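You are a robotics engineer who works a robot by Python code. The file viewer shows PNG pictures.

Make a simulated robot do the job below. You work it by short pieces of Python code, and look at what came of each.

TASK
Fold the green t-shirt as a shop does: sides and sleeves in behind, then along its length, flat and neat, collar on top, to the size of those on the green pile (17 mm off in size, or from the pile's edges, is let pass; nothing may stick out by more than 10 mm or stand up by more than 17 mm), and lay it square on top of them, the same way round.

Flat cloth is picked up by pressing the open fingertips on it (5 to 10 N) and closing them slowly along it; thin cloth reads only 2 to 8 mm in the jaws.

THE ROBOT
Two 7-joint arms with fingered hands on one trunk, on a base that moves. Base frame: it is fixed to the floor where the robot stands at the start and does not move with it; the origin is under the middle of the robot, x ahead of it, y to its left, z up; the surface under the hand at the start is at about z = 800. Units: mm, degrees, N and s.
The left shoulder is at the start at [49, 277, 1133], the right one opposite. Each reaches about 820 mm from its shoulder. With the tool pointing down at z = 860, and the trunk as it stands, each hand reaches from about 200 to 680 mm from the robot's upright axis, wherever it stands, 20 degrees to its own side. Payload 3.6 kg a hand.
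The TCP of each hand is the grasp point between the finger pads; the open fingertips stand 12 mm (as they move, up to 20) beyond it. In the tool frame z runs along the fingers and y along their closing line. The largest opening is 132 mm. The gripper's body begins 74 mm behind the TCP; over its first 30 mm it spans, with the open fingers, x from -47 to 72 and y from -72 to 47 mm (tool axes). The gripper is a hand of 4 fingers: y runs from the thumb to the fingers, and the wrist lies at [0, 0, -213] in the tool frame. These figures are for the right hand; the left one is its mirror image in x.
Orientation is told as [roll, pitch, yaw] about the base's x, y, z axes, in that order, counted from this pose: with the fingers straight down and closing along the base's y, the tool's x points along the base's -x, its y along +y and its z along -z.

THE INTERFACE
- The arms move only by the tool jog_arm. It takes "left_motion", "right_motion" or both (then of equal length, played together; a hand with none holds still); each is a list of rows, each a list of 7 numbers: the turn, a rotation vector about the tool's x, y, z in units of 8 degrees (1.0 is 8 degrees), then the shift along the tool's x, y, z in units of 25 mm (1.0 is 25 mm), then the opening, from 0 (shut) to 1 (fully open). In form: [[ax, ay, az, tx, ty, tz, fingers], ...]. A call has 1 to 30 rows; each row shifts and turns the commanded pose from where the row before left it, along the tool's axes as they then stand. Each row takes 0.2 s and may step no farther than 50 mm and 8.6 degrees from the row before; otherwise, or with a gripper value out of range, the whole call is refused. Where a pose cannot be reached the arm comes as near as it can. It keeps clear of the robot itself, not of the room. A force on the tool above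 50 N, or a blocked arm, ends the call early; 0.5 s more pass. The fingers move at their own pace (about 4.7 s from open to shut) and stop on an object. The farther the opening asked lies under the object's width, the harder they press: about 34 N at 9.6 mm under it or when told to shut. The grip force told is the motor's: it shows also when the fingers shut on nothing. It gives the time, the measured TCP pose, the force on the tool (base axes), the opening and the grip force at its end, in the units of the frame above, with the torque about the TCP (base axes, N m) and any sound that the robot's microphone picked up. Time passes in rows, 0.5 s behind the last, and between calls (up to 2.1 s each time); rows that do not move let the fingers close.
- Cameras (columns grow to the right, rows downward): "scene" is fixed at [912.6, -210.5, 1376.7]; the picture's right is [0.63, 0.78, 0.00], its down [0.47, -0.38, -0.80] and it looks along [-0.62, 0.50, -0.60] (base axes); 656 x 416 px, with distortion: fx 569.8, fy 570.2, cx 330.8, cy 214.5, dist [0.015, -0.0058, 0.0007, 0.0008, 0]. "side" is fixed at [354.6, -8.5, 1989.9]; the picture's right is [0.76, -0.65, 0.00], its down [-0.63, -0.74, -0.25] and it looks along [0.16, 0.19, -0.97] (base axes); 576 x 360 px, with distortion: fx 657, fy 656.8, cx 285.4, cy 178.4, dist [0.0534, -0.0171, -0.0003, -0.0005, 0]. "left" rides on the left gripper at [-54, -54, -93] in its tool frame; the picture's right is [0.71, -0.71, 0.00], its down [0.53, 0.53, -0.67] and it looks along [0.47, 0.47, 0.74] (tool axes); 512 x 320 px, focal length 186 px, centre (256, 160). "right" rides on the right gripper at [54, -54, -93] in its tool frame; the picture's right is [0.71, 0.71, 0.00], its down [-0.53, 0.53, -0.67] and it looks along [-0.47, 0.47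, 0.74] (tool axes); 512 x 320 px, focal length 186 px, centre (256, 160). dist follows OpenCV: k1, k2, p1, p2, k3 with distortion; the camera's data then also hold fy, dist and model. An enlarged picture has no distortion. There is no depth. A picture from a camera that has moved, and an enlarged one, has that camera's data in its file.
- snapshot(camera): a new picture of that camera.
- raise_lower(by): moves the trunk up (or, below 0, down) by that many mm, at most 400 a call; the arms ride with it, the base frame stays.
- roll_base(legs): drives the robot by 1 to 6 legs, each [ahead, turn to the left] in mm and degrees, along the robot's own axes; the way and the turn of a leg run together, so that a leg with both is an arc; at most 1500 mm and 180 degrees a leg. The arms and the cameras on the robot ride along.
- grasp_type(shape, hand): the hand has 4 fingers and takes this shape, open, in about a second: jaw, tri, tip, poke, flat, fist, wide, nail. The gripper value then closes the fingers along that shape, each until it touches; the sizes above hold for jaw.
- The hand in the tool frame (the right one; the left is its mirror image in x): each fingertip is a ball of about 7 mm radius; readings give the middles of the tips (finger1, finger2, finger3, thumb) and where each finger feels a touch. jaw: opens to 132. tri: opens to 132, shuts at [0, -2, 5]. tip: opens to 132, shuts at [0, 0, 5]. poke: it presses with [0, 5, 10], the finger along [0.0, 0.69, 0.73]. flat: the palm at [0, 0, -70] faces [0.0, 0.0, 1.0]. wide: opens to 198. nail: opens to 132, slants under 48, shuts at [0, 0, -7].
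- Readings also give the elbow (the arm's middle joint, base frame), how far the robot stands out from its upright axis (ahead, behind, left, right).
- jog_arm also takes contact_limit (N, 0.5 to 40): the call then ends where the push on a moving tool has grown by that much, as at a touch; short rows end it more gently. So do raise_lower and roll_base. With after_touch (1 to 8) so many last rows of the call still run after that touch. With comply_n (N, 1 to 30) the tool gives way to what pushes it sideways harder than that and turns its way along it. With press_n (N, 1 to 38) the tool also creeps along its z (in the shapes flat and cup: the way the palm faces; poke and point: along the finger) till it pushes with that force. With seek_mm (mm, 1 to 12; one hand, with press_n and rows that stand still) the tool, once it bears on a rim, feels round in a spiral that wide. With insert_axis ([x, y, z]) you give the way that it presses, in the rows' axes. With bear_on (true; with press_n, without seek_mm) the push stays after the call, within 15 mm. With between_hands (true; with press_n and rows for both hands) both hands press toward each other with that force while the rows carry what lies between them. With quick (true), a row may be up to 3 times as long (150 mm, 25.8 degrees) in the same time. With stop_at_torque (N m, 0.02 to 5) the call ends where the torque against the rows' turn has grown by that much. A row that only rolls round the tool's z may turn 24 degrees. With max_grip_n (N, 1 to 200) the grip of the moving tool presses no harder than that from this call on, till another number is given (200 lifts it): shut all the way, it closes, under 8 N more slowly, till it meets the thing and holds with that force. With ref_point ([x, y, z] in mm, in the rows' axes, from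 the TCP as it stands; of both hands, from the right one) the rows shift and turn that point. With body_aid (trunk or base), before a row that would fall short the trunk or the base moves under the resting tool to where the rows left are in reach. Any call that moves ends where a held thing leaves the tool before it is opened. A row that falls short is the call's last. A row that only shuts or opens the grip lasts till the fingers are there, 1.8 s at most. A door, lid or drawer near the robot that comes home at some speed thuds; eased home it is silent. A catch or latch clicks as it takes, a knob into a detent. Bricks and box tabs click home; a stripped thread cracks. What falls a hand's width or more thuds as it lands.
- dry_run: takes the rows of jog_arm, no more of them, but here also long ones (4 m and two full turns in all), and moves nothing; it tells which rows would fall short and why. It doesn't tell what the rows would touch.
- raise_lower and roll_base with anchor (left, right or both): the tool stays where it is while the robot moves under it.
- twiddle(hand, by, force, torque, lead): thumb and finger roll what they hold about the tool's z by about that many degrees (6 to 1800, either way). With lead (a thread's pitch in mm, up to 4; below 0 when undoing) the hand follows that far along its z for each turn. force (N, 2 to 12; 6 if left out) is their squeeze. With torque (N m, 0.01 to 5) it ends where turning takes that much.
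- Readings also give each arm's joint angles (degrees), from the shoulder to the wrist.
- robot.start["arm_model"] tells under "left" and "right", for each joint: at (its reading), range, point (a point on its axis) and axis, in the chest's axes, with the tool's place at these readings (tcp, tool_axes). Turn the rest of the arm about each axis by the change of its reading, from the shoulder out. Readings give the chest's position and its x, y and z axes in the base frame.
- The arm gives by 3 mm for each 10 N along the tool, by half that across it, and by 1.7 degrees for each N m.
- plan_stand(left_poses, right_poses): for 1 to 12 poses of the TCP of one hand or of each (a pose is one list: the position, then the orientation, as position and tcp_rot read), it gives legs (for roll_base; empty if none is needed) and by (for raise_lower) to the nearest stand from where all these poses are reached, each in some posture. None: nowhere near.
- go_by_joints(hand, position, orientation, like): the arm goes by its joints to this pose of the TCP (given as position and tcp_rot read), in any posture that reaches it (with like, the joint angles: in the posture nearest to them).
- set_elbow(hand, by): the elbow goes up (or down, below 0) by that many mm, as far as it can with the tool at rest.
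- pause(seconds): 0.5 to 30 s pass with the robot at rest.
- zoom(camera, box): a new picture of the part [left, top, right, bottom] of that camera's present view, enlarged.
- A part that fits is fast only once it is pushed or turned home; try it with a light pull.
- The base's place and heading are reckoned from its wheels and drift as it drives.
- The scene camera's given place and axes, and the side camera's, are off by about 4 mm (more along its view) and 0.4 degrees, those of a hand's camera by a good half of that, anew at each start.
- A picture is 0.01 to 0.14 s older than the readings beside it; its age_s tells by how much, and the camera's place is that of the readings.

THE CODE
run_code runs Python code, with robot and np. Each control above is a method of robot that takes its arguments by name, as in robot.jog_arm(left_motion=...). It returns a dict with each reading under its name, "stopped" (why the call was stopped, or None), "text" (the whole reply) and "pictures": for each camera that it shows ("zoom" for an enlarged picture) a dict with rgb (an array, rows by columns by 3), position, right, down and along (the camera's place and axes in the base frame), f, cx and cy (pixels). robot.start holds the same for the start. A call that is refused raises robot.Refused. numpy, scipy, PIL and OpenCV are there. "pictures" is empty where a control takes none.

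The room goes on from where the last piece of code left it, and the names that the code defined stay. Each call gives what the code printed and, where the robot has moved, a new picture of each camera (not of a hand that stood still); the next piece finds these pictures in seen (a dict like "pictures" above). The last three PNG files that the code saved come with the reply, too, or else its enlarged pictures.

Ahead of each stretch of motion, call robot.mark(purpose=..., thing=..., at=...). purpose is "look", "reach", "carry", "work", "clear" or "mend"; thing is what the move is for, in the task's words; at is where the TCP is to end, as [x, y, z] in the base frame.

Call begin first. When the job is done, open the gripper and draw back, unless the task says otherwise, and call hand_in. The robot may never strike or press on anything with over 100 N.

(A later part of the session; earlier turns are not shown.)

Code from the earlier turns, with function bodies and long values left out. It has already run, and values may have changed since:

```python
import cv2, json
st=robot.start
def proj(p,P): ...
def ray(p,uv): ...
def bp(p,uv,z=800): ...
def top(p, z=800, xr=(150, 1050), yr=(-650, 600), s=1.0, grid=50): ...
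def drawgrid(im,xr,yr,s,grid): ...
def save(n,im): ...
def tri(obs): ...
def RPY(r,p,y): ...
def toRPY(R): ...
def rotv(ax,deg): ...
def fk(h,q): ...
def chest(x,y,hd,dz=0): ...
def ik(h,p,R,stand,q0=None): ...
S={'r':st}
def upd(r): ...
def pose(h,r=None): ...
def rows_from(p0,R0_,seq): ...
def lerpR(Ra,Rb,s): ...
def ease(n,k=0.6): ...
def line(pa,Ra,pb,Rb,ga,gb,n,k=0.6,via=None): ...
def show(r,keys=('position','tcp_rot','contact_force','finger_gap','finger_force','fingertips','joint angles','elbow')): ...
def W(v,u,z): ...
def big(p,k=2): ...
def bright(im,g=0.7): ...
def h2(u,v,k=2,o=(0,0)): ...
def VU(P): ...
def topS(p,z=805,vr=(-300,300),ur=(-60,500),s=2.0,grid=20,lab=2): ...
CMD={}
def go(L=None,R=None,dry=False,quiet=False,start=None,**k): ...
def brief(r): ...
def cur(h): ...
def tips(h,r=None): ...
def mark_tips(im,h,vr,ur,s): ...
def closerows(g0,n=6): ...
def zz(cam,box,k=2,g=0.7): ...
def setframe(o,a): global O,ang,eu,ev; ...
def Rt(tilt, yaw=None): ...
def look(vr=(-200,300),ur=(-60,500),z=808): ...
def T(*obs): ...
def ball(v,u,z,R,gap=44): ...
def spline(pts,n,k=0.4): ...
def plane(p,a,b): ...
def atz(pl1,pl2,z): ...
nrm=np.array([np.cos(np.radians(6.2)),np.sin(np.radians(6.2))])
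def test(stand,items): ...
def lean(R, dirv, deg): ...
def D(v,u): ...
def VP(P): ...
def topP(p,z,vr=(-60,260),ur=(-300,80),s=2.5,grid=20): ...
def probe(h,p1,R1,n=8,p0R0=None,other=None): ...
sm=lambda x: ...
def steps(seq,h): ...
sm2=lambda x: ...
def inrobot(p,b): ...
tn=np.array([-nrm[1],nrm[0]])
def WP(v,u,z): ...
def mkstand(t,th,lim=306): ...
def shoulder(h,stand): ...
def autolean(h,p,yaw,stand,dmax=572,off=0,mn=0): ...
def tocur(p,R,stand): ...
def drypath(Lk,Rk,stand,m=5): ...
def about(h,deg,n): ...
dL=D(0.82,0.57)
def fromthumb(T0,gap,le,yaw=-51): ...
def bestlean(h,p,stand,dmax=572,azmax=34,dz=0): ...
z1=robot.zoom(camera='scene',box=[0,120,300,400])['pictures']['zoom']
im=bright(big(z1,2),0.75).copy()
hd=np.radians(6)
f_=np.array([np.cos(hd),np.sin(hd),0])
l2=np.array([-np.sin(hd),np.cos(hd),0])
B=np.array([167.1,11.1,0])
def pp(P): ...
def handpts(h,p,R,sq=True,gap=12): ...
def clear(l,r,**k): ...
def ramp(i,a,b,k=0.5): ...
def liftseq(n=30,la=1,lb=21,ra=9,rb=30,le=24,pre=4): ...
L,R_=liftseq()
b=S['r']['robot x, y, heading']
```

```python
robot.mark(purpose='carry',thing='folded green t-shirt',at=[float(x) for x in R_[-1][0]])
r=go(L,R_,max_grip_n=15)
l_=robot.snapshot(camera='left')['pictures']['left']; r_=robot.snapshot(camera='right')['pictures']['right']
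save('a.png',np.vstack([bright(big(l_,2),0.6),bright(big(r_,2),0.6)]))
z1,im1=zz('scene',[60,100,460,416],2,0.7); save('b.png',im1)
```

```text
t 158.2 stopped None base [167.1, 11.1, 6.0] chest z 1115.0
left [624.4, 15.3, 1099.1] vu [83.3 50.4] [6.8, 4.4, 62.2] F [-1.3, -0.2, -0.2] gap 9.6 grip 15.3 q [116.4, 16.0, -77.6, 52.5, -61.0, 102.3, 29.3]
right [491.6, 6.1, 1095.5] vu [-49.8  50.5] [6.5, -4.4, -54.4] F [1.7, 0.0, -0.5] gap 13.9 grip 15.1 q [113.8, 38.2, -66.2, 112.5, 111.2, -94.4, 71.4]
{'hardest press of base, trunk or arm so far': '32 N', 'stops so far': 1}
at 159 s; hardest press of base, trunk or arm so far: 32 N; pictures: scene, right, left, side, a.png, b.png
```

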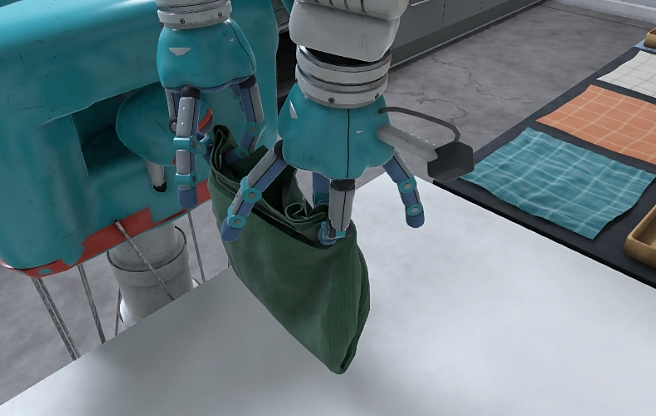

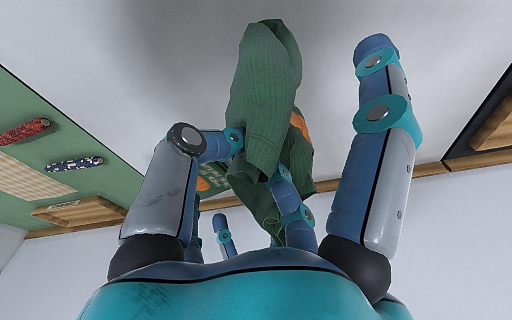

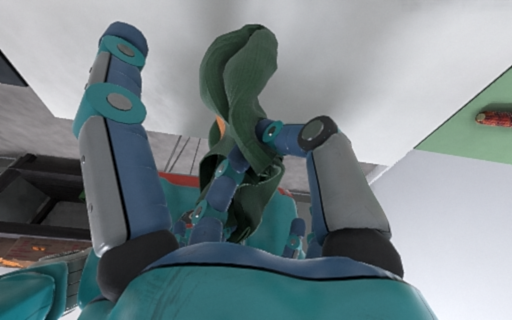

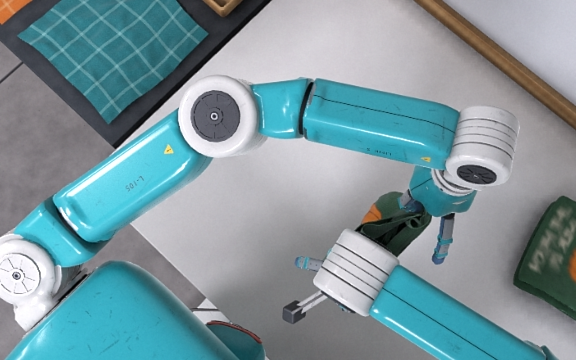

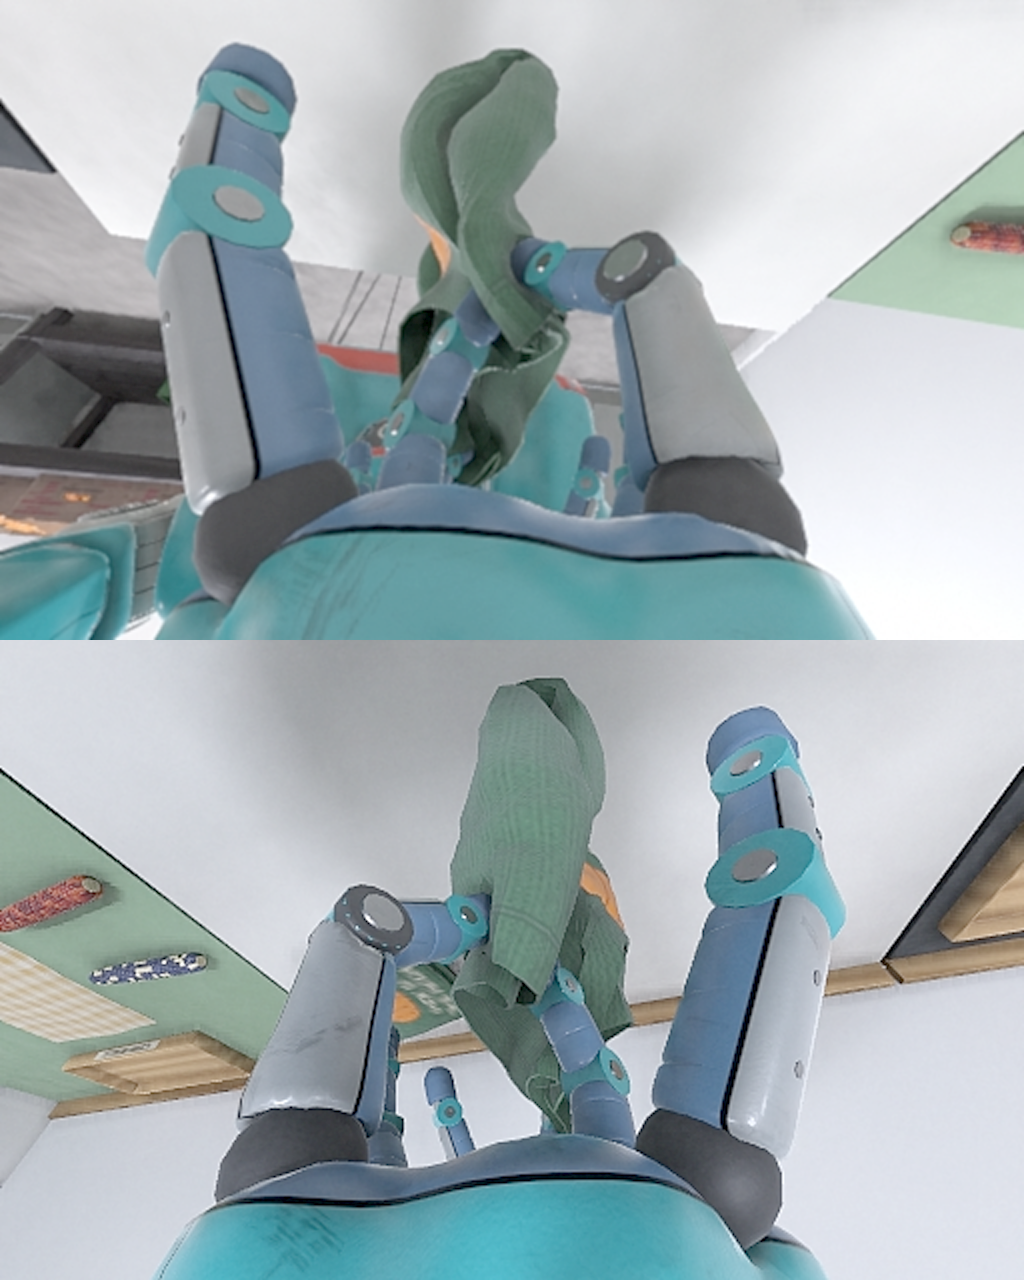

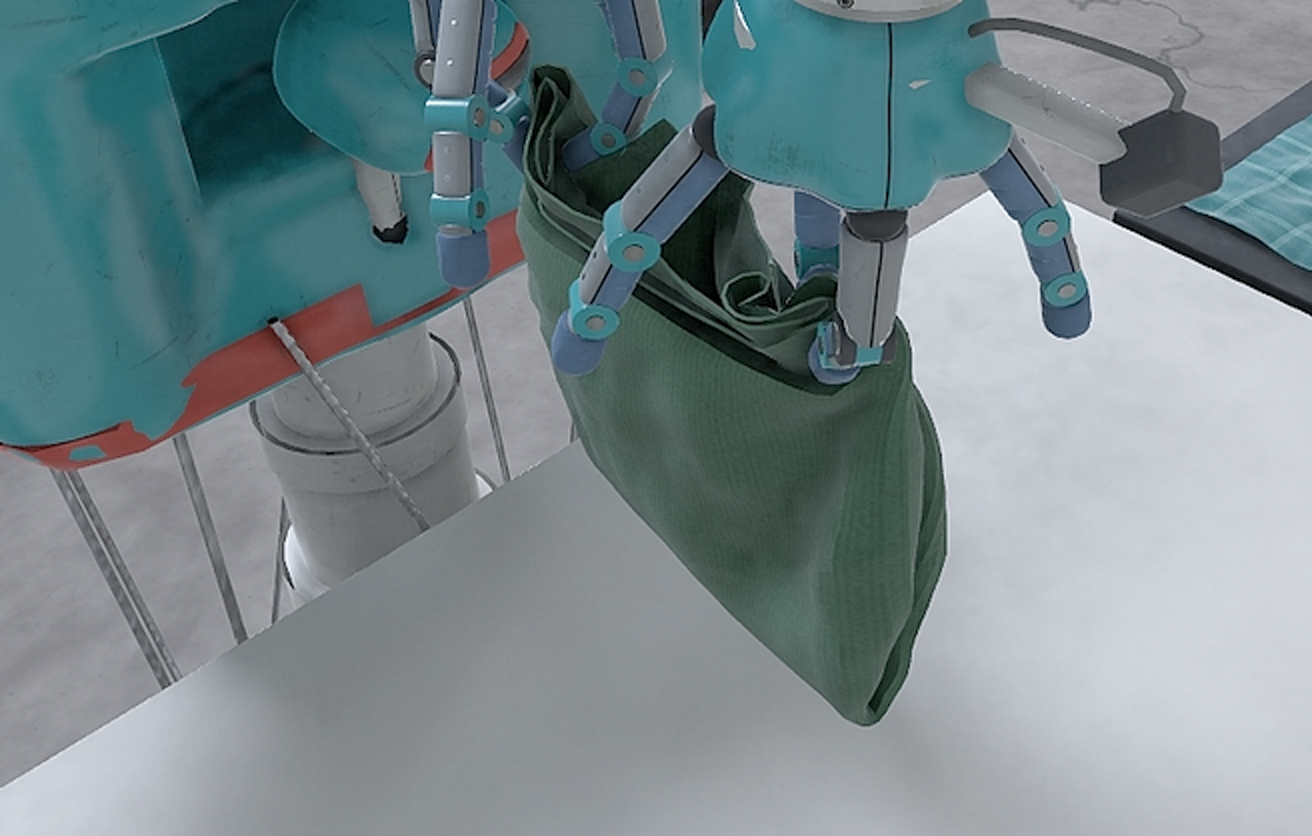

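```python
print('far bottom',T((z1,(868,722)),(l_,(515,52))))
print('near bottom',T((z1,(588,455)),(r_,(545,40))))
z2,a=zz('left',[300,90,512,250],2,0.8); save('a.png',a)
z3,b=zz('right',[0,50,260,260],2,0.8); save('b.png',b)
```

```text
far bottom ([100.9, 58.0], np.float64(912.1), [(np.float64(3.7), np.float64(1.6)), (np.float64(0.6), np.float64(2.9))])
near bottom ([-78.6, 68.9], np.float64(926.3), [(np.float64(11.8), np.float64(-4.0)), (np.float64(-9.6), np.float64(-2.4))])
at 159 s; hardest press of base, trunk or arm so far: 32 N; pictures: a.png, b.png
```

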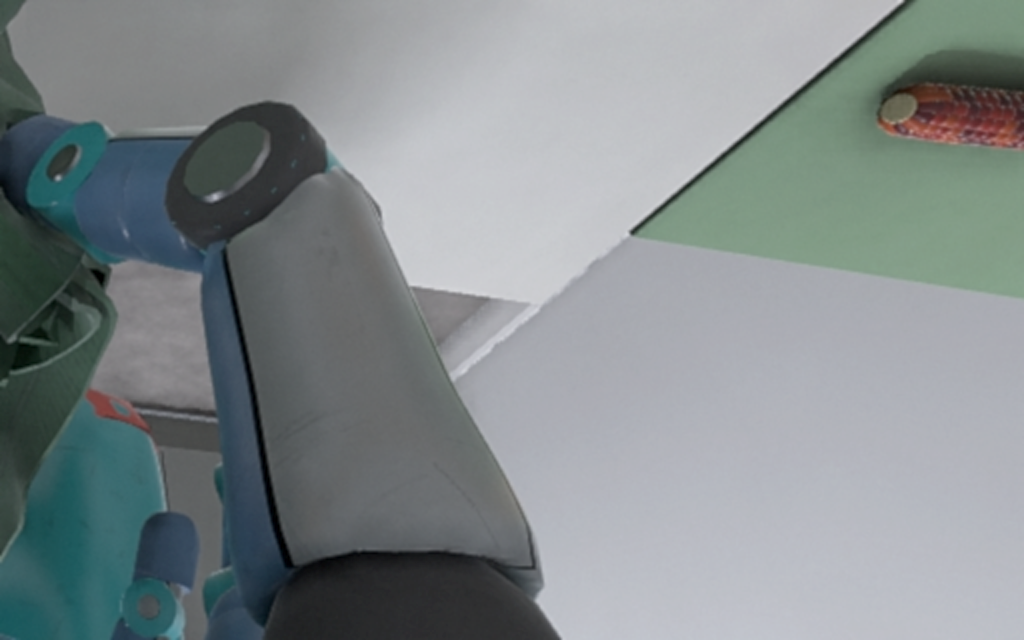

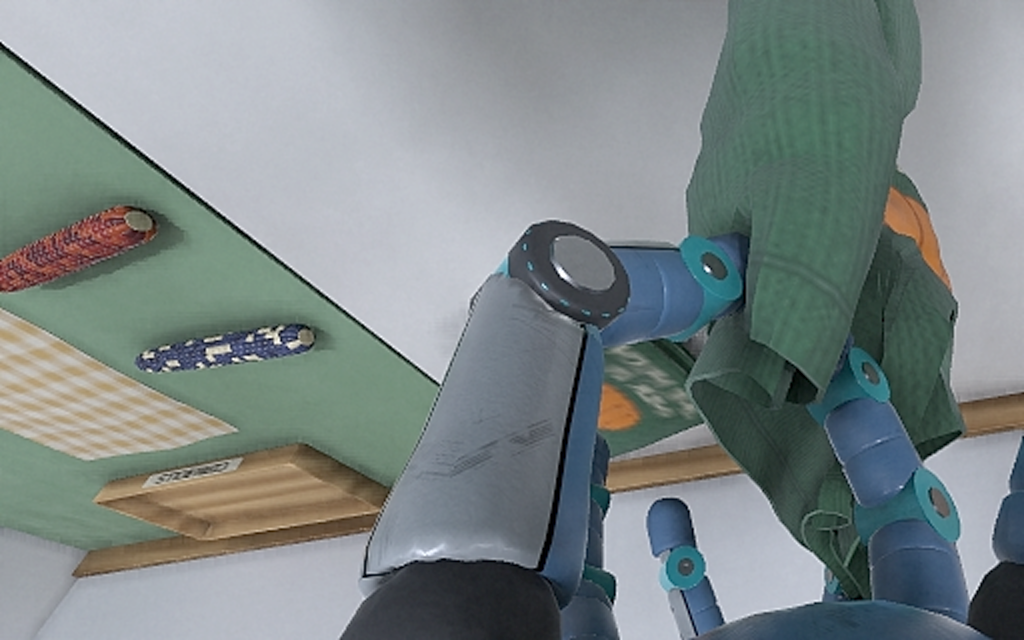

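```python
def nt(P): return np.round([P[:2]@nrm[:2],P[:2]@tn[:2]])
for uv in ((490,298),(440,348)):
    P=bp(z2,h2(*uv),0); print('wall foot',np.round(P),nt(P))
for nm,uv in (('white near edge',(412,287)),('white corner',(532,303)),('green corner',(632,235)),('green near edge',(1020,298)),('seam',(900,5))):
    P=bp(z2,h2(*uv),800); print(nm,np.round(P),nt(P))
print('hang frame')
for nm,pic,uv in (('near bottom by right cam z912',r_,(545,40)),('near bottom by scene z915',z1,(588,455))):
    for z in (905,915,925): print(nm,z,VU(bp(pic,h2(*uv),z)))
```

```text
Traceback (most recent call last):
  File "code88", line 3, in <module>
    P=bp(z2,h2(*uv),0); print('wall foot',np.round(P),nt(P))
                                                      ~~^^^
  File "code88", line 1, in nt
    def nt(P): return np.round([P[:2]@nrm[:2],P[:2]@tn[:2]])
                                ~~~~~^~~~~~~~
ValueError: matmul: Input operand 1 has a mismatch in its core dimension 0, with gufunc signature (n?,k),(k,m?)->(n?,m?) (size 2 is different from 3)
at 159 s; hardest press of base, trunk or arm so far: 32 N; pictures: none, as the robot has not moved
```

```python
def nt(P): P=np.ravel(P); return np.round([P[:2]@nrm[:2],P[:2]@tn[:2]])
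for uv in ((490,298),(440,348)):
    P=bp(z2,h2(*uv),0); print('wall foot',np.round(P),nt(P))
for nm,uv in (('white near edge',(412,287)),('white corner',(532,303)),('green corner',(632,235)),('green near edge',(1020,298)),('seam',(900,5))):
    P=bp(z2,h2(*uv),800); print(nm,np.round(P),nt(P))
print('hang frame')
for nm,pic,uv in (('near bottom by right cam',r_,(545,40)),('near bottom by scene',z1,(588,455))):
    for z in (905,915,925): print(nm,z,VU(bp(pic,h2(*uv),z)))
```

```text
wall foot [[ -315. -1489.     0.]] [ -474. -1446.]
wall foot [[ -527. -1526.     0.]] [ -689. -1461.]
white near edge [[ 372. -387.  800.]] [ 328. -425.]
white corner [[ 386. -488.  800.]] [ 331. -527.]
green corner [[ 469. -492.  800.]] [ 413. -540.]
green near edge [[ 508. -825.  800.]] [ 416. -875.]
seam [[ 646. -466.  800.]] [ 592. -534.]
hang frame
near bottom by right cam 905 [[-68.9  79.7]]
near bottom by right cam 915 [[-71.3  79.3]]
near bottom by right cam 925 [[-73.7  78.8]]
near bottom by scene 905 [[-102.    70.2]]
near bottom by scene 915 [[-92.3  64.5]]
near bottom by scene 925 [[-82.6  58.9]]
at 159 s; hardest press of base, trunk or arm so far: 32 N; pictures: none, as the robot has not moved
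```

```python
def simlegs(legs,b=None):
    b=b or S['r']['robot x, y, heading']; n_,t_=np.array(b[:2])@nrm[:2],np.array(b[:2])@tn[:2]; th=b[2]-6.2; worst=0; out=[]
    for a,tu in legs:
        for i in range(100):
            th+=tu/200; n_+=a/100*np.cos(np.radians(th)); t_+=a/100*np.sin(np.radians(th)); th+=tu/200
            worst=max(worst,n_+120*abs(np.cos(np.radians(th)))+140*abs(np.sin(np.radians(th))))
        out.append((round(n_),round(t_),round(th,1),round(worst))); worst=0
    return out
print(simlegs([[-90,-50],[50,-38],[275,0],[50,76],[25,0]]))
print(simlegs([[-95,-55],[60,-33],[270,0],[50,76],[25,0]]))
```

```text
[(88, 30, -50.2, 293), (106, -16, -88.2, 277), (115, -291, -88.2, 258), (144, -326, -12.2, 310), (169, -332, -12.2, 316)]
[(86, 35, -55.2, 294), (105, -21, -88.2, 273), (113, -291, -88.2, 257), (143, -326, -12.2, 309), (168, -332, -12.2, 314)]
at 159 s; hardest press of base, trunk or arm so far: 32 N; pictures: none, as the robot has not moved
```

```python
legs=[[-100,-52],[48,-37],[285,0]]
print(simlegs(legs+[[50,77],[25,0]]))
stA=mkstand(-345,-12); print(stA)
b=S['r']['robot x, y, heading']; pr=pose('right')[0]
Rz=rotv([0,0,1],stA[2]-b[2]); at=Rz@(pr-np.r_[b[:2],0])+np.r_[stA[:2],0]
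robot.mark(purpose='carry',thing='folded green t-shirt to the green pile',at=[float(x) for x in at])
r=upd(robot.roll_base(legs=legs)); CMD['left']=CMD['right']=None; brief(r)
l_=robot.snapshot(camera='left')['pictures']['left']; r_=robot.snapshot(camera='right')['pictures']['right']
save('a.png',np.vstack([bright(big(l_,2),0.7),bright(big(r_,2),0.7)]))
```

```text
[(81, 36, -52.2, 291), (96, -9, -89.2, 268), (100, -294, -89.2, 242), (130, -330, -12.2, 295), (154, -335, -12.2, 301)]
(np.float64(195.84142197423742), np.float64(-325.7546030154525), -5.8)
t 166.0 stopped None base [178.2, -282.2, -82.9] chest z 1115.1
left [195.7, -739.9, 1098.6] vu [-397.1 -673.1] [6.8, 4.3, -26.6] F [0.4, 1.1, -0.2] gap 9.6 grip 14.6 q [116.5, 15.7, -77.6, 52.1, -61.0, 102.3, 29.3]
right [183.8, -606.9, 1094.8] vu [-399.6 -539.6] [6.5, -4.5, -143.3] F [0.2, -1.4, -0.3] gap 13.9 grip 15.1 q [113.7, 38.5, -66.1, 112.8, 111.2, -94.4, 71.3]
{'hardest press of base, trunk or arm so far': '32 N', 'stops so far': 1}
at 167 s; hardest press of base, trunk or arm so far: 32 N; pictures: scene, right, left, side, a.png
```

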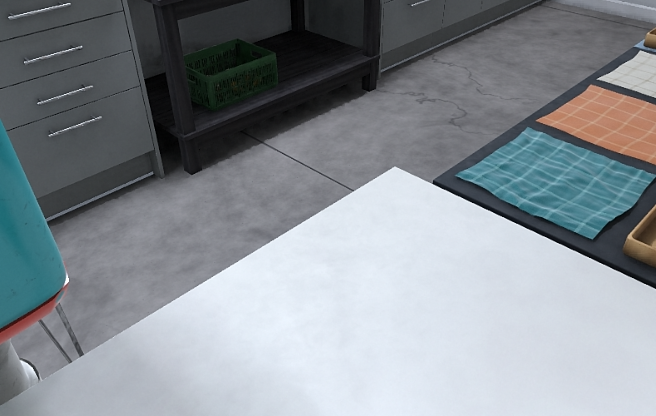

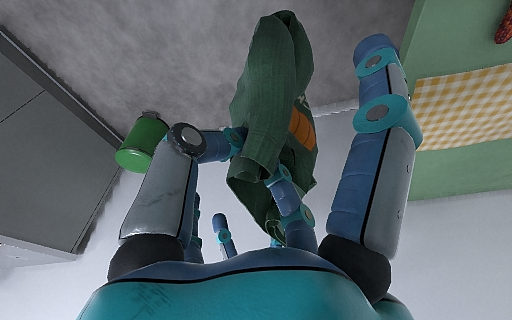

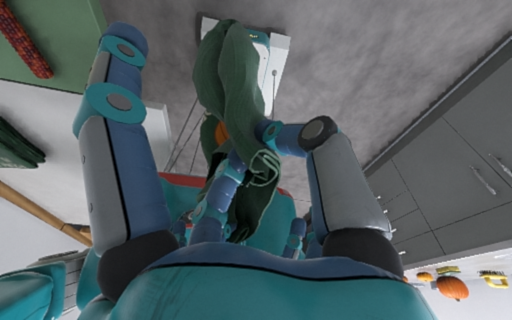

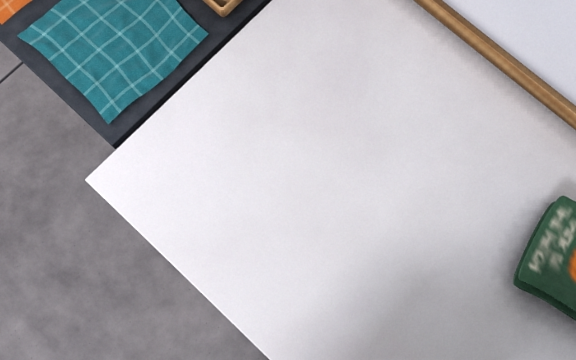

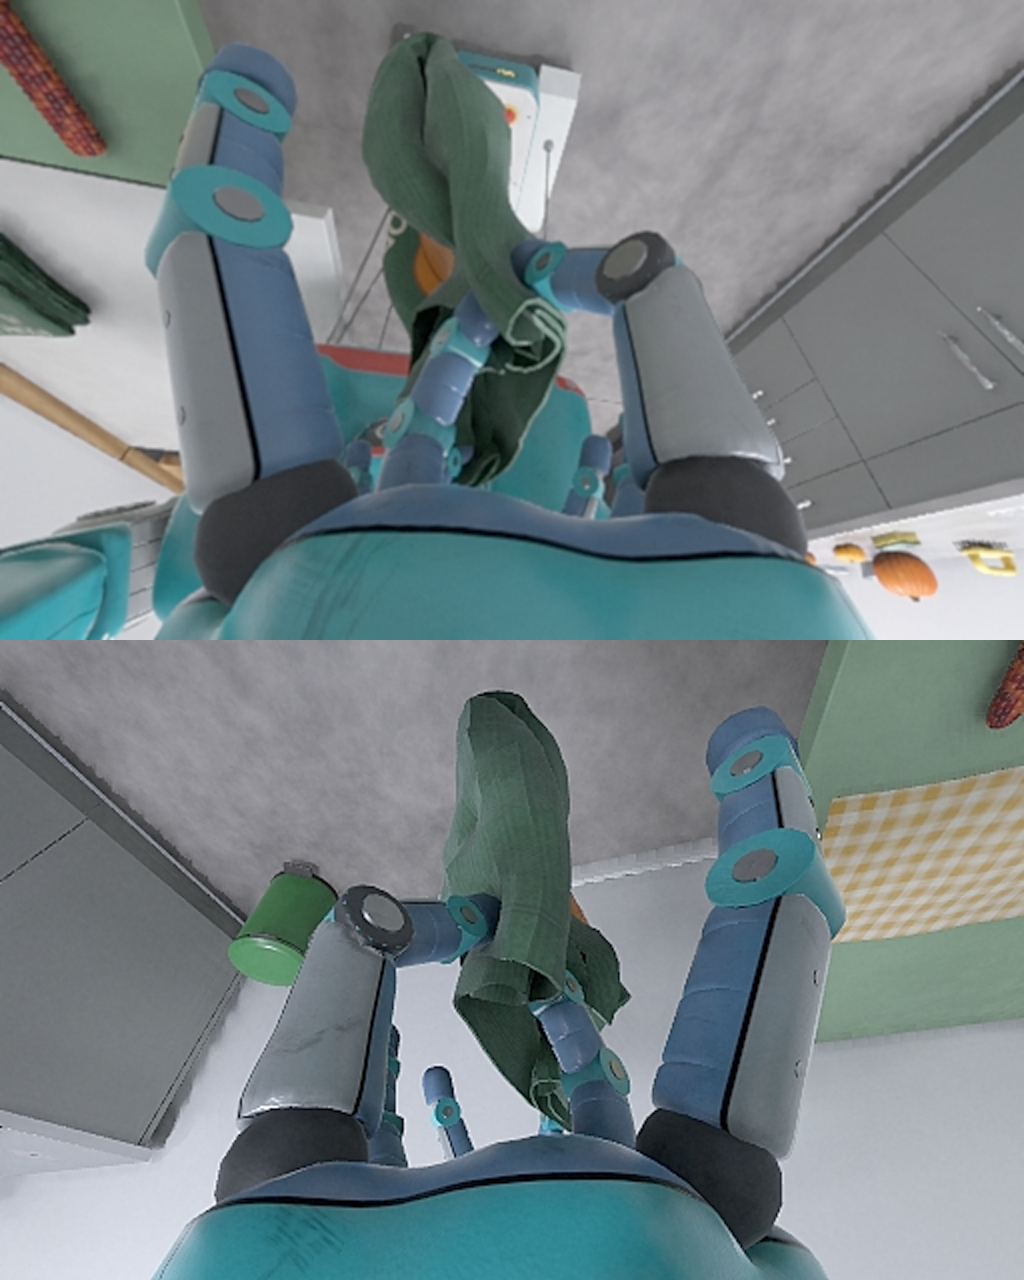

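```python
z2,a=zz('left',[120,80,200,180],2,0.9); save('a.png',a)
z3,b=zz('left',[200,100,320,220],2,0.6); z4,c=zz('right',[190,100,330,230],2,0.6); save('b.png',np.vstack([b,c]))
for nm,uv in (('corner',(330,208)),('edge',(336,320)),('right end',(296,203))):
    P=bp(l_,h2(*uv),800); print(nm,np.round(P),nt(P))
```

```text
corner [[ 359. -514.  800.]] [ 301. -550.]
edge [[ 361. -295.  800.]] [ 327. -332.]
right end [[ 397. -508.  800.]] [ 340. -548.]
at 170 s; hardest press of base, trunk or arm so far: 32 N; pictures: a.png, b.png
```

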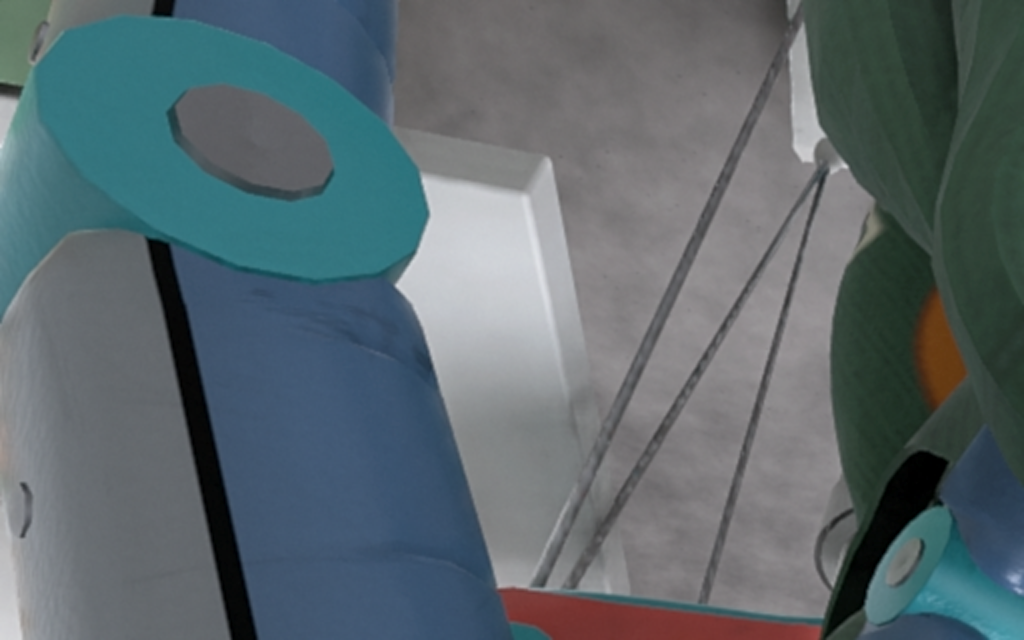

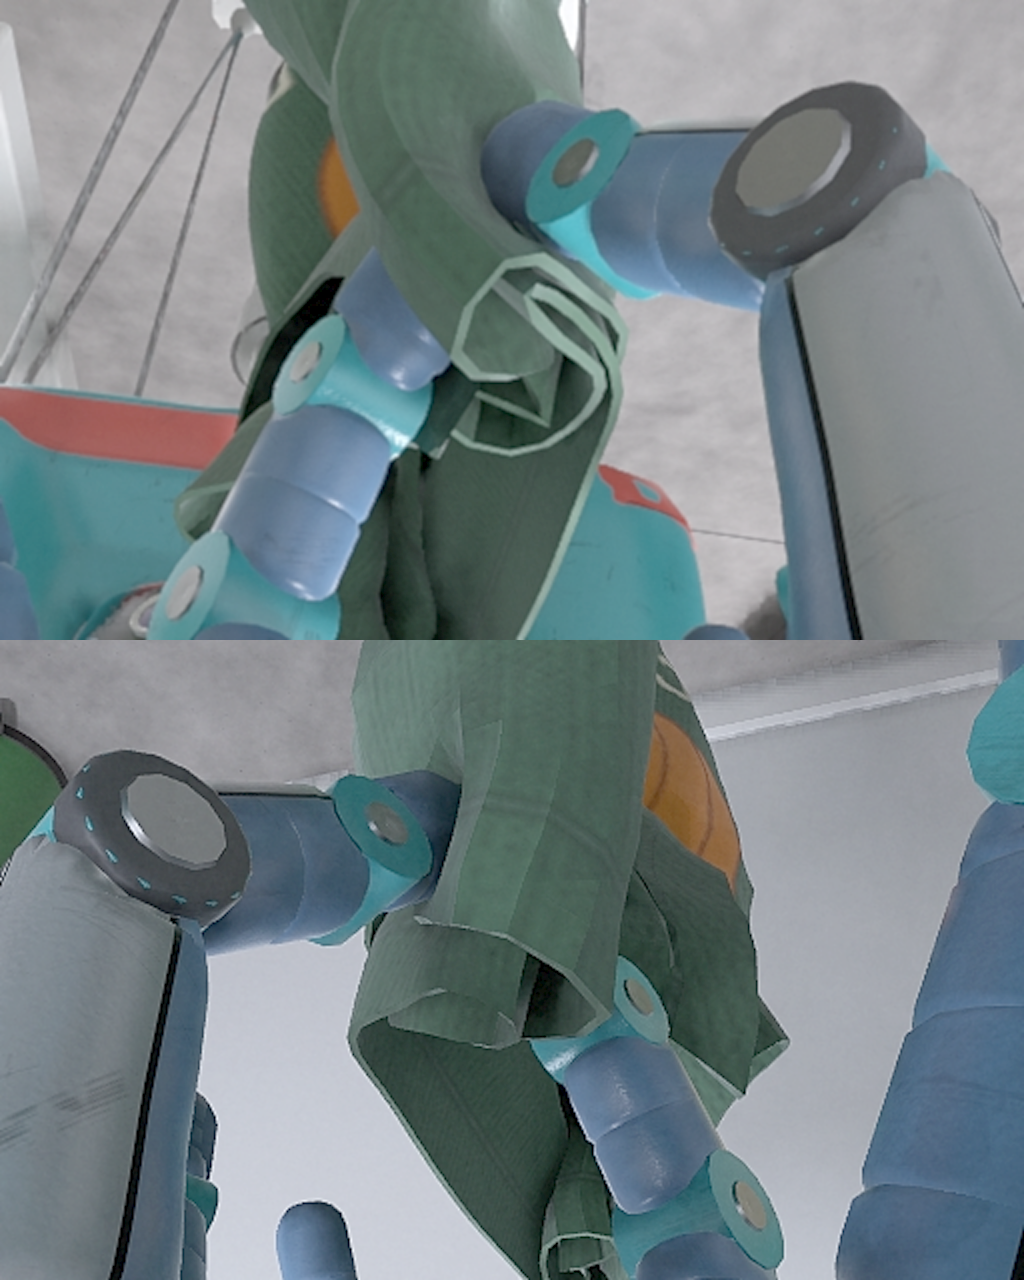

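```python
for nm,uv in (('corner',(526,193)),('edge',(566,400)),('edge',(606,590)),('right end',(425,174))):
    P=bp(z2,h2(*uv),800); print(nm,np.round(P),nt(P))
print(simlegs([[52,77],[24,0]]))
```

```text
corner [[ 368. -494.  800.]] [ 313. -531.]
edge [[ 357. -381.  800.]] [ 314. -417.]
edge [[ 342. -232.  800.]] [ 315. -268.]
right end [[ 404. -490.  800.]] [ 349. -531.]
[(177, -337, -12.1, 342), (201, -342, -12.1, 347)]
at 170 s; hardest press of base, trunk or arm so far: 32 N; pictures: none, as the robot has not moved
```

```python
zs=robot.zoom(camera='scene',box=[0,260,160,416])['pictures']['zoom']; save('b.png',bright(big(zs,2),0.8))
zq,a=zz('left',[150,0,310,200],2,0.9); save('c.png',a)
def torob(P,b): return rotv([0,0,1],-b[2])@(np.ravel(P)-np.r_[b[:2],0])
b0=(167.1,11.1,6.0); b1=S['r']['robot x, y, heading']
can=np.full((800,800,3),255,np.uint8)
def px(P): return (int(400-P[1]*1.5),int(400-P[0]*1.5))
for k in range(-250,251,50):
    cv2.line(can,px((k,-260)),px((k,260)),(220,220,220),1); cv2.line(can,px((-260,k)),px((260,k)),(220,220,220),1)
    cv2.putText(can,str(k),px((k,260)),0,0.4,(0,0,0),1); cv2.putText(can,str(k),px((255,k)),0,0.4,(0,0,0),1)
def ln(pic,b,a,c,col,nm,mir=1,z=790):
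    A=torob(bp(pic,h2(*a),z),b); C=torob(bp(pic,h2(*c),z),b); A[1]*=mir; C[1]*=mir
    d=(C-A)/np.linalg.norm(C-A); cv2.line(can,px(A-600*d),px(A+600*d),col,1); cv2.line(can,px(A),px(C),col,3); cv2.putText(can,nm,px(C),0,0.5,col,1)
for nm,a,c in (('R1',(55,470),(165,688)),('R2',(72,472),(177,680)),('R3',(180,437),(243,640)),('F',(275,322),(427,528)),('B',(287,500),(275,622))): ln(z1,b0,a,c,(255,0,0),nm,-1)
for nm,a,c in (('L1',(468,297),(508,478)),('L2',(575,425),(572,443)),('F',(275,322),(427,528))): ln(z1,b0,a,c,(0,150,0),nm)
for nm,a,c in (('S1',(800,8),(540,585)),('S2',(825,170),(570,585)),('S3',(825,170),(705,600))): ln(z2,b1,a,c,(0,0,255),nm)
save('a.png',can)
```

```text
at 170 s; hardest press of base, trunk or arm so far: 32 N; pictures: b.png, c.png, a.png
```

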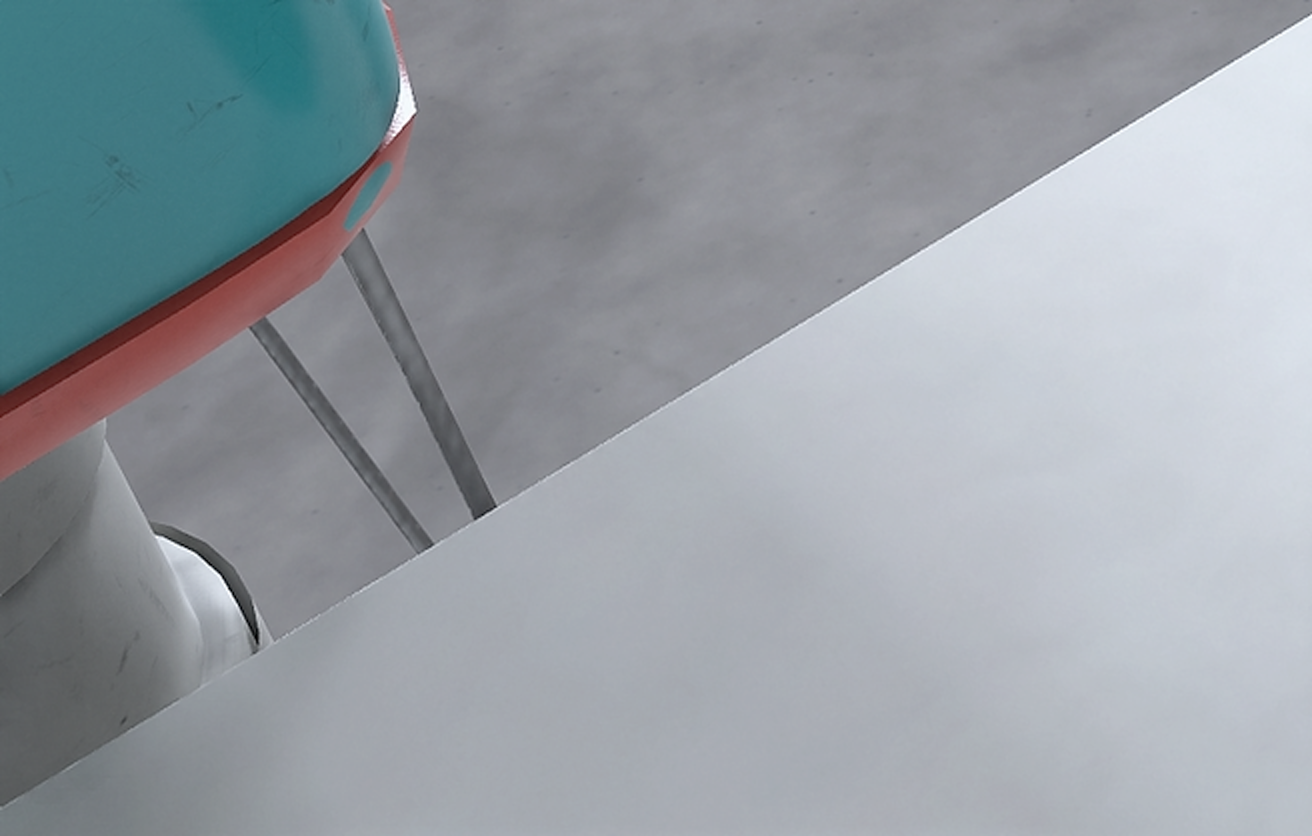

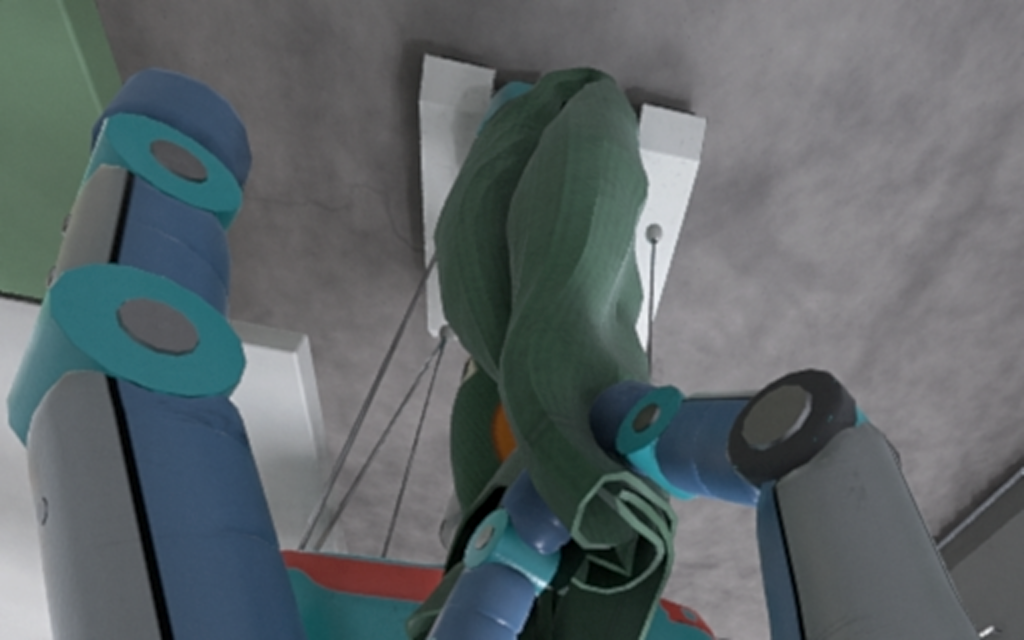

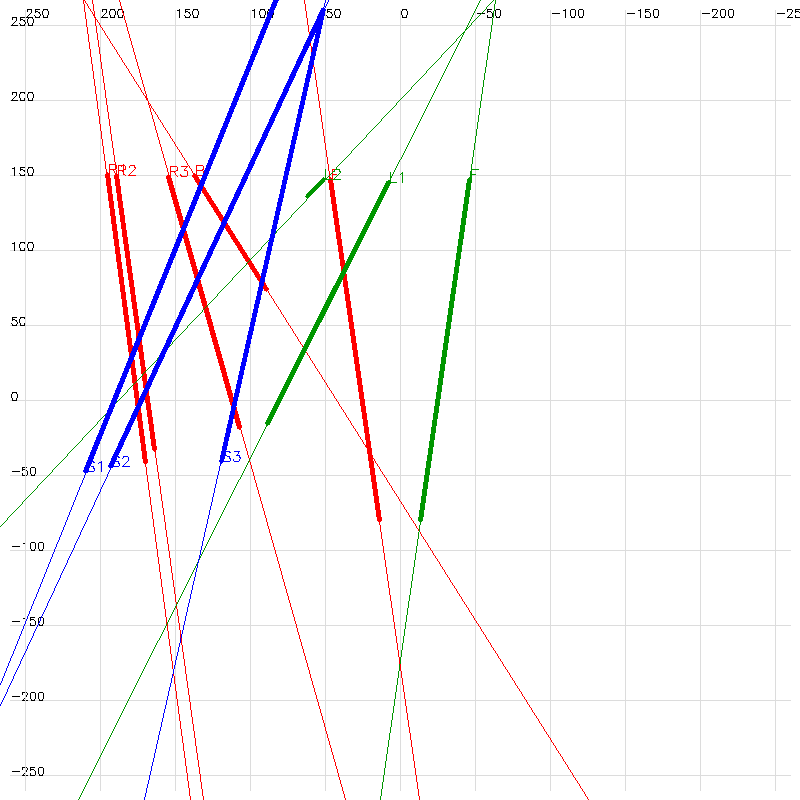

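```python
def plane(pic,b,a,c):
    o=torob(pic['position'],b); A=torob(bp(pic,h2(*a),700),b); C=torob(bp(pic,h2(*c),700),b)
    n=np.cross(A-o,C-o); n/=np.linalg.norm(n); return n,n@o
def isect(p1,p2,z):
    return np.round(np.linalg.solve(np.array([p1[0],p2[0],[0,0,1]]),[p1[1],p2[1],z]))
# cables, left side, from scene now and left cam now
cs={'c1':((355,240),(485,512)),'c2':((260,322),(425,548))}
ss={'S1':((800,8),(540,585)),'S2':((825,170),(570,585)),'S3':((825,170),(705,600))}
for k,v in cs.items():
    for k2,v2 in ss.items():
        print(k,k2,[isect(plane(zs,b1,*v),plane(z2,b1,*v2),z).tolist() for z in (850,790,150)])
# rim: front edge
p1=plane(z1,b0,(130,452),(520,262)); p2=plane(zq,b1,(290,552),(440,569))
for y in (-100,0,100): print('front rim',np.round(np.linalg.solve(np.array([p1[0],p2[0],[0,1,0]]),[p1[1],p2[1],y])))
for z in (800,830,860):
    print(z,'left rim',[np.round(torob(bp(zs,h2(*uv),z),b1))[:2].tolist() for uv in ((0,480),(160,385),(320,285),(400,190))])
    print(z,'front rim',[np.round(torob(bp(z1,h2(*uv),z),b0))[:2].tolist() for uv in ((10,450),(75,472),(130,452),(520,262))])
for uv in ((0,805),(1310,15)): print('table edge in robot frame',np.round(torob(bp(zs,h2(*uv),800),b1)))
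```

```text
c1 S1 [[-92.0, 228.0, 850.0], [-95.0, 229.0, 790.0], [-121.0, 231.0, 150.0]]
c1 S2 [[-93.0, 224.0, 850.0], [-96.0, 217.0, 790.0], [-136.0, 144.0, 150.0]]
c1 S3 [[-109.0, 132.0, 850.0], [-111.0, 135.0, 790.0], [-134.0, 159.0, 150.0]]
c2 S1 [[-79.0, 223.0, 850.0], [-87.0, 226.0, 790.0], [-178.0, 254.0, 150.0]]
c2 S2 [[-79.0, 218.0, 850.0], [-88.0, 213.0, 790.0], [-182.0, 165.0, 150.0]]
c2 S3 [[-83.0, 127.0, 850.0], [-91.0, 130.0, 790.0], [-182.0, 170.0, 150.0]]
front rim [  87. -100.  878.]
front rim [105.   0. 893.]
front rim [124. 100. 908.]
800 left rim [[-27.0, 89.0], [-66.0, 86.0], [-108.0, 82.0], [-138.0, 64.0]]
800 front rim [[-63.0, -183.0], [-19.0, -165.0], [-13.0, -136.0], [-12.0, 128.0]]
830 left rim [[-24.0, 123.0], [-61.0, 120.0], [-101.0, 116.0], [-130.0, 99.0]]
830 front rim [[-22.0, -189.0], [19.0, -172.0], [25.0, -144.0], [26.0, 106.0]]
860 left rim [[-22.0, 156.0], [-57.0, 154.0], [-95.0, 150.0], [-122.0, 134.0]]
860 front rim [[18.0, -195.0], [58.0, -179.0], [63.0, -153.0], [64.0, 84.0]]
table edge in robot frame [  8. 181. 800.]
table edge in robot frame [-348.  183.  800.]
at 170 s; hardest press of base, trunk or arm so far: 32 N; pictures: none, as the robot has not moved
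```

```python
l_=robot.snapshot(camera='left')['pictures']['left']
zf=robot.zoom(camera='left',box=[60,0,240,150])['pictures']['zoom']
im=bright(big(zf,2),0.8).copy()
for n_ in (300,400,500,600):
    for t_ in (-600,-500,-400,-300,-200,-100):
        P=np.r_[n_*nrm[:2]+t_*tn[:2],0]; u=np.ravel(proj(zf,P)); q=(int(u[0]*2),int(u[1]*2))
        cv2.circle(im,q,3,(255,0,0),-1); cv2.putText(im,f'{n_},{t_}',q,0,0.35,(255,255,0),1)
save('a.png',im)
print(simlegs([[48,-40],[0,72],[32,45]]))
```

```text
[(131, -344, -129.1, 319), (131, -344, -57.1, 316), (157, -362, -12.1, 321)]
at 170 s; hardest press of base, trunk or arm so far: 32 N; pictures: a.png
```

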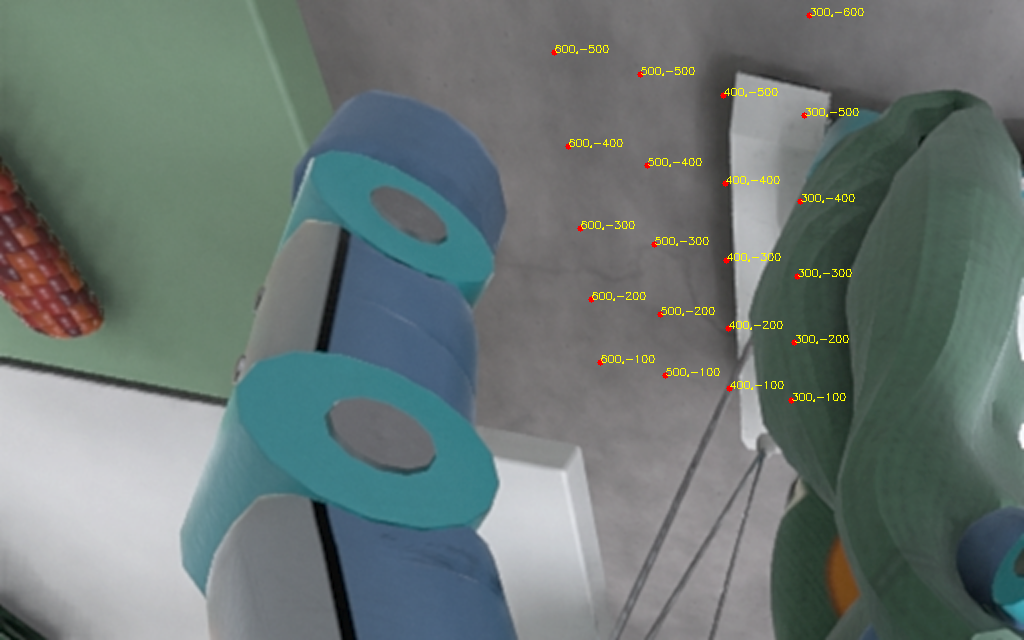

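```python
robot.mark(purpose='carry',thing='folded green t-shirt to the green pile',at=[float(x) for x in at])
r=upd(robot.roll_base(legs=[[48,-40]])); CMD['left']=CMD['right']=None; brief(r)
b=r['robot x, y, heading']; print(nt(np.array(b)),b[2]-6.2)
```

```text
t 172.2 stopped None base [194.0, -342.9, -122.7] chest z 1115.1
left [-87.6, -703.8, 1099.3] vu [-677.1 -617.3] [6.7, 4.3, -66.8] F [0.4, 1.4, -0.3] gap 9.6 grip 15.0 q [116.6, 15.5, -77.6, 51.9, -61.0, 102.3, 29.2]
right [-11.3, -594.7, 1095.0] vu [-593.4 -513.8] [6.6, -4.5, 176.6] F [-0.8, -1.0, -0.4] gap 13.9 grip 15.4 q [113.6, 38.7, -66.1, 113.0, 111.1, -94.5, 71.2]
{'hardest press of base, trunk or arm so far': '32 N', 'stops so far': 1}
[ 156. -362.] -128.9
at 172 s; hardest press of base, trunk or arm so far: 32 N; pictures: scene, right, left, side
```

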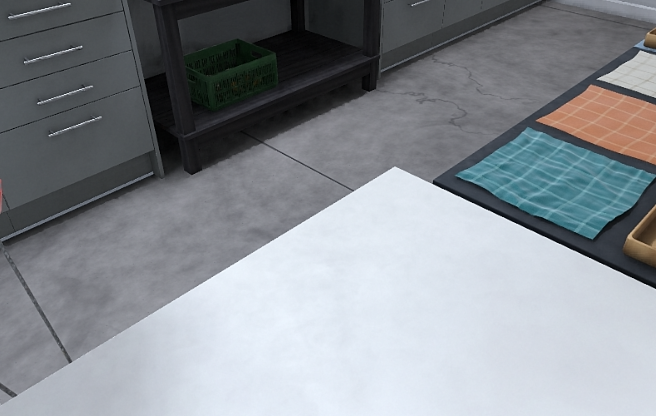

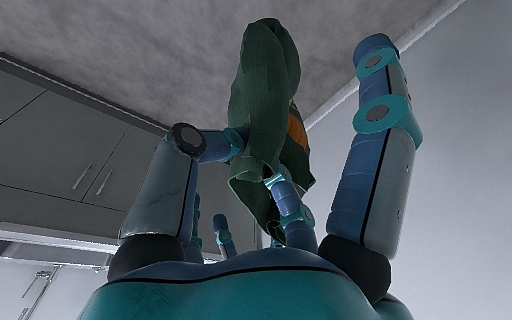

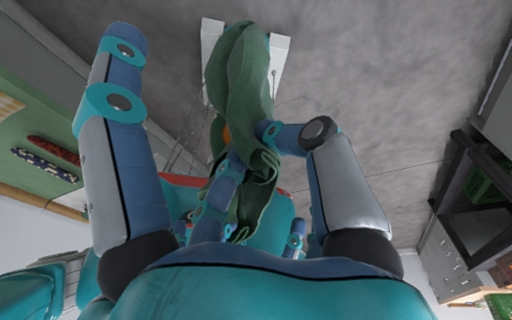

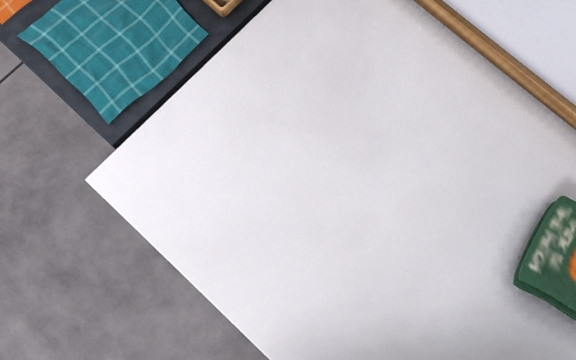

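```python
stA=mkstand(-400,-8); 
b=S['r']['robot x, y, heading']; pr=pose('right')[0]
Rz=rotv([0,0,1],stA[2]-b[2]); at=Rz@(pr-np.r_[b[:2],0])+np.r_[stA[:2],0]
robot.mark(purpose='carry',thing='folded green t-shirt to the green pile',at=[float(x) for x in at])
r=upd(robot.roll_base(legs=[[0,21]]))
b=r['robot x, y, heading']; print(r['stopped'],nt(np.array(b)),b[2]-6.2)
if r['stopped'] is None and nt(np.array(b))[0]<=147:
    r=upd(robot.roll_base(legs=[[0,-8-(b[2]-6.2)]]))
    b=r['robot x, y, heading']; print(r['stopped'],nt(np.array(b)),b[2]-6.2)
CMD['left']=CMD['right']=None; brief(r)
l_=robot.snapshot(camera='left')['pictures']['left']; r_=robot.snapshot(camera='right')['pictures']['right']
save('a.png',np.vstack([bright(big(l_,2),0.7),bright(big(r_,2),0.7)]))
```

```text
None [ 138. -359.] -107.9
None [ 131. -446.] -5.1
t 180.1 stopped None base [178.7, -429.6, 1.1] chest z 1115.1
left [643.5, -454.0, 1097.1] vu [  69.6 -419.1] [6.9, 4.5, 57.2] F [-0.7, 1.2, -0.2] gap 9.1 grip 14.6 q [116.3, 16.2, -77.5, 52.7, -61.0, 102.2, 29.4]
right [510.5, -452.6, 1093.3] vu [ -63.  -408.4] [6.3, -4.4, -59.5] F [1.5, 0.8, -0.7] gap 13.9 grip 15.0 q [113.7, 38.1, -66.3, 112.4, 111.0, -94.5, 71.3]
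{'hardest press of base, trunk or arm so far': '32 N', 'stops so far': 1}
at 181 s; hardest press of base, trunk or arm so far: 32 N; pictures: scene, right, left, side, a.png
```

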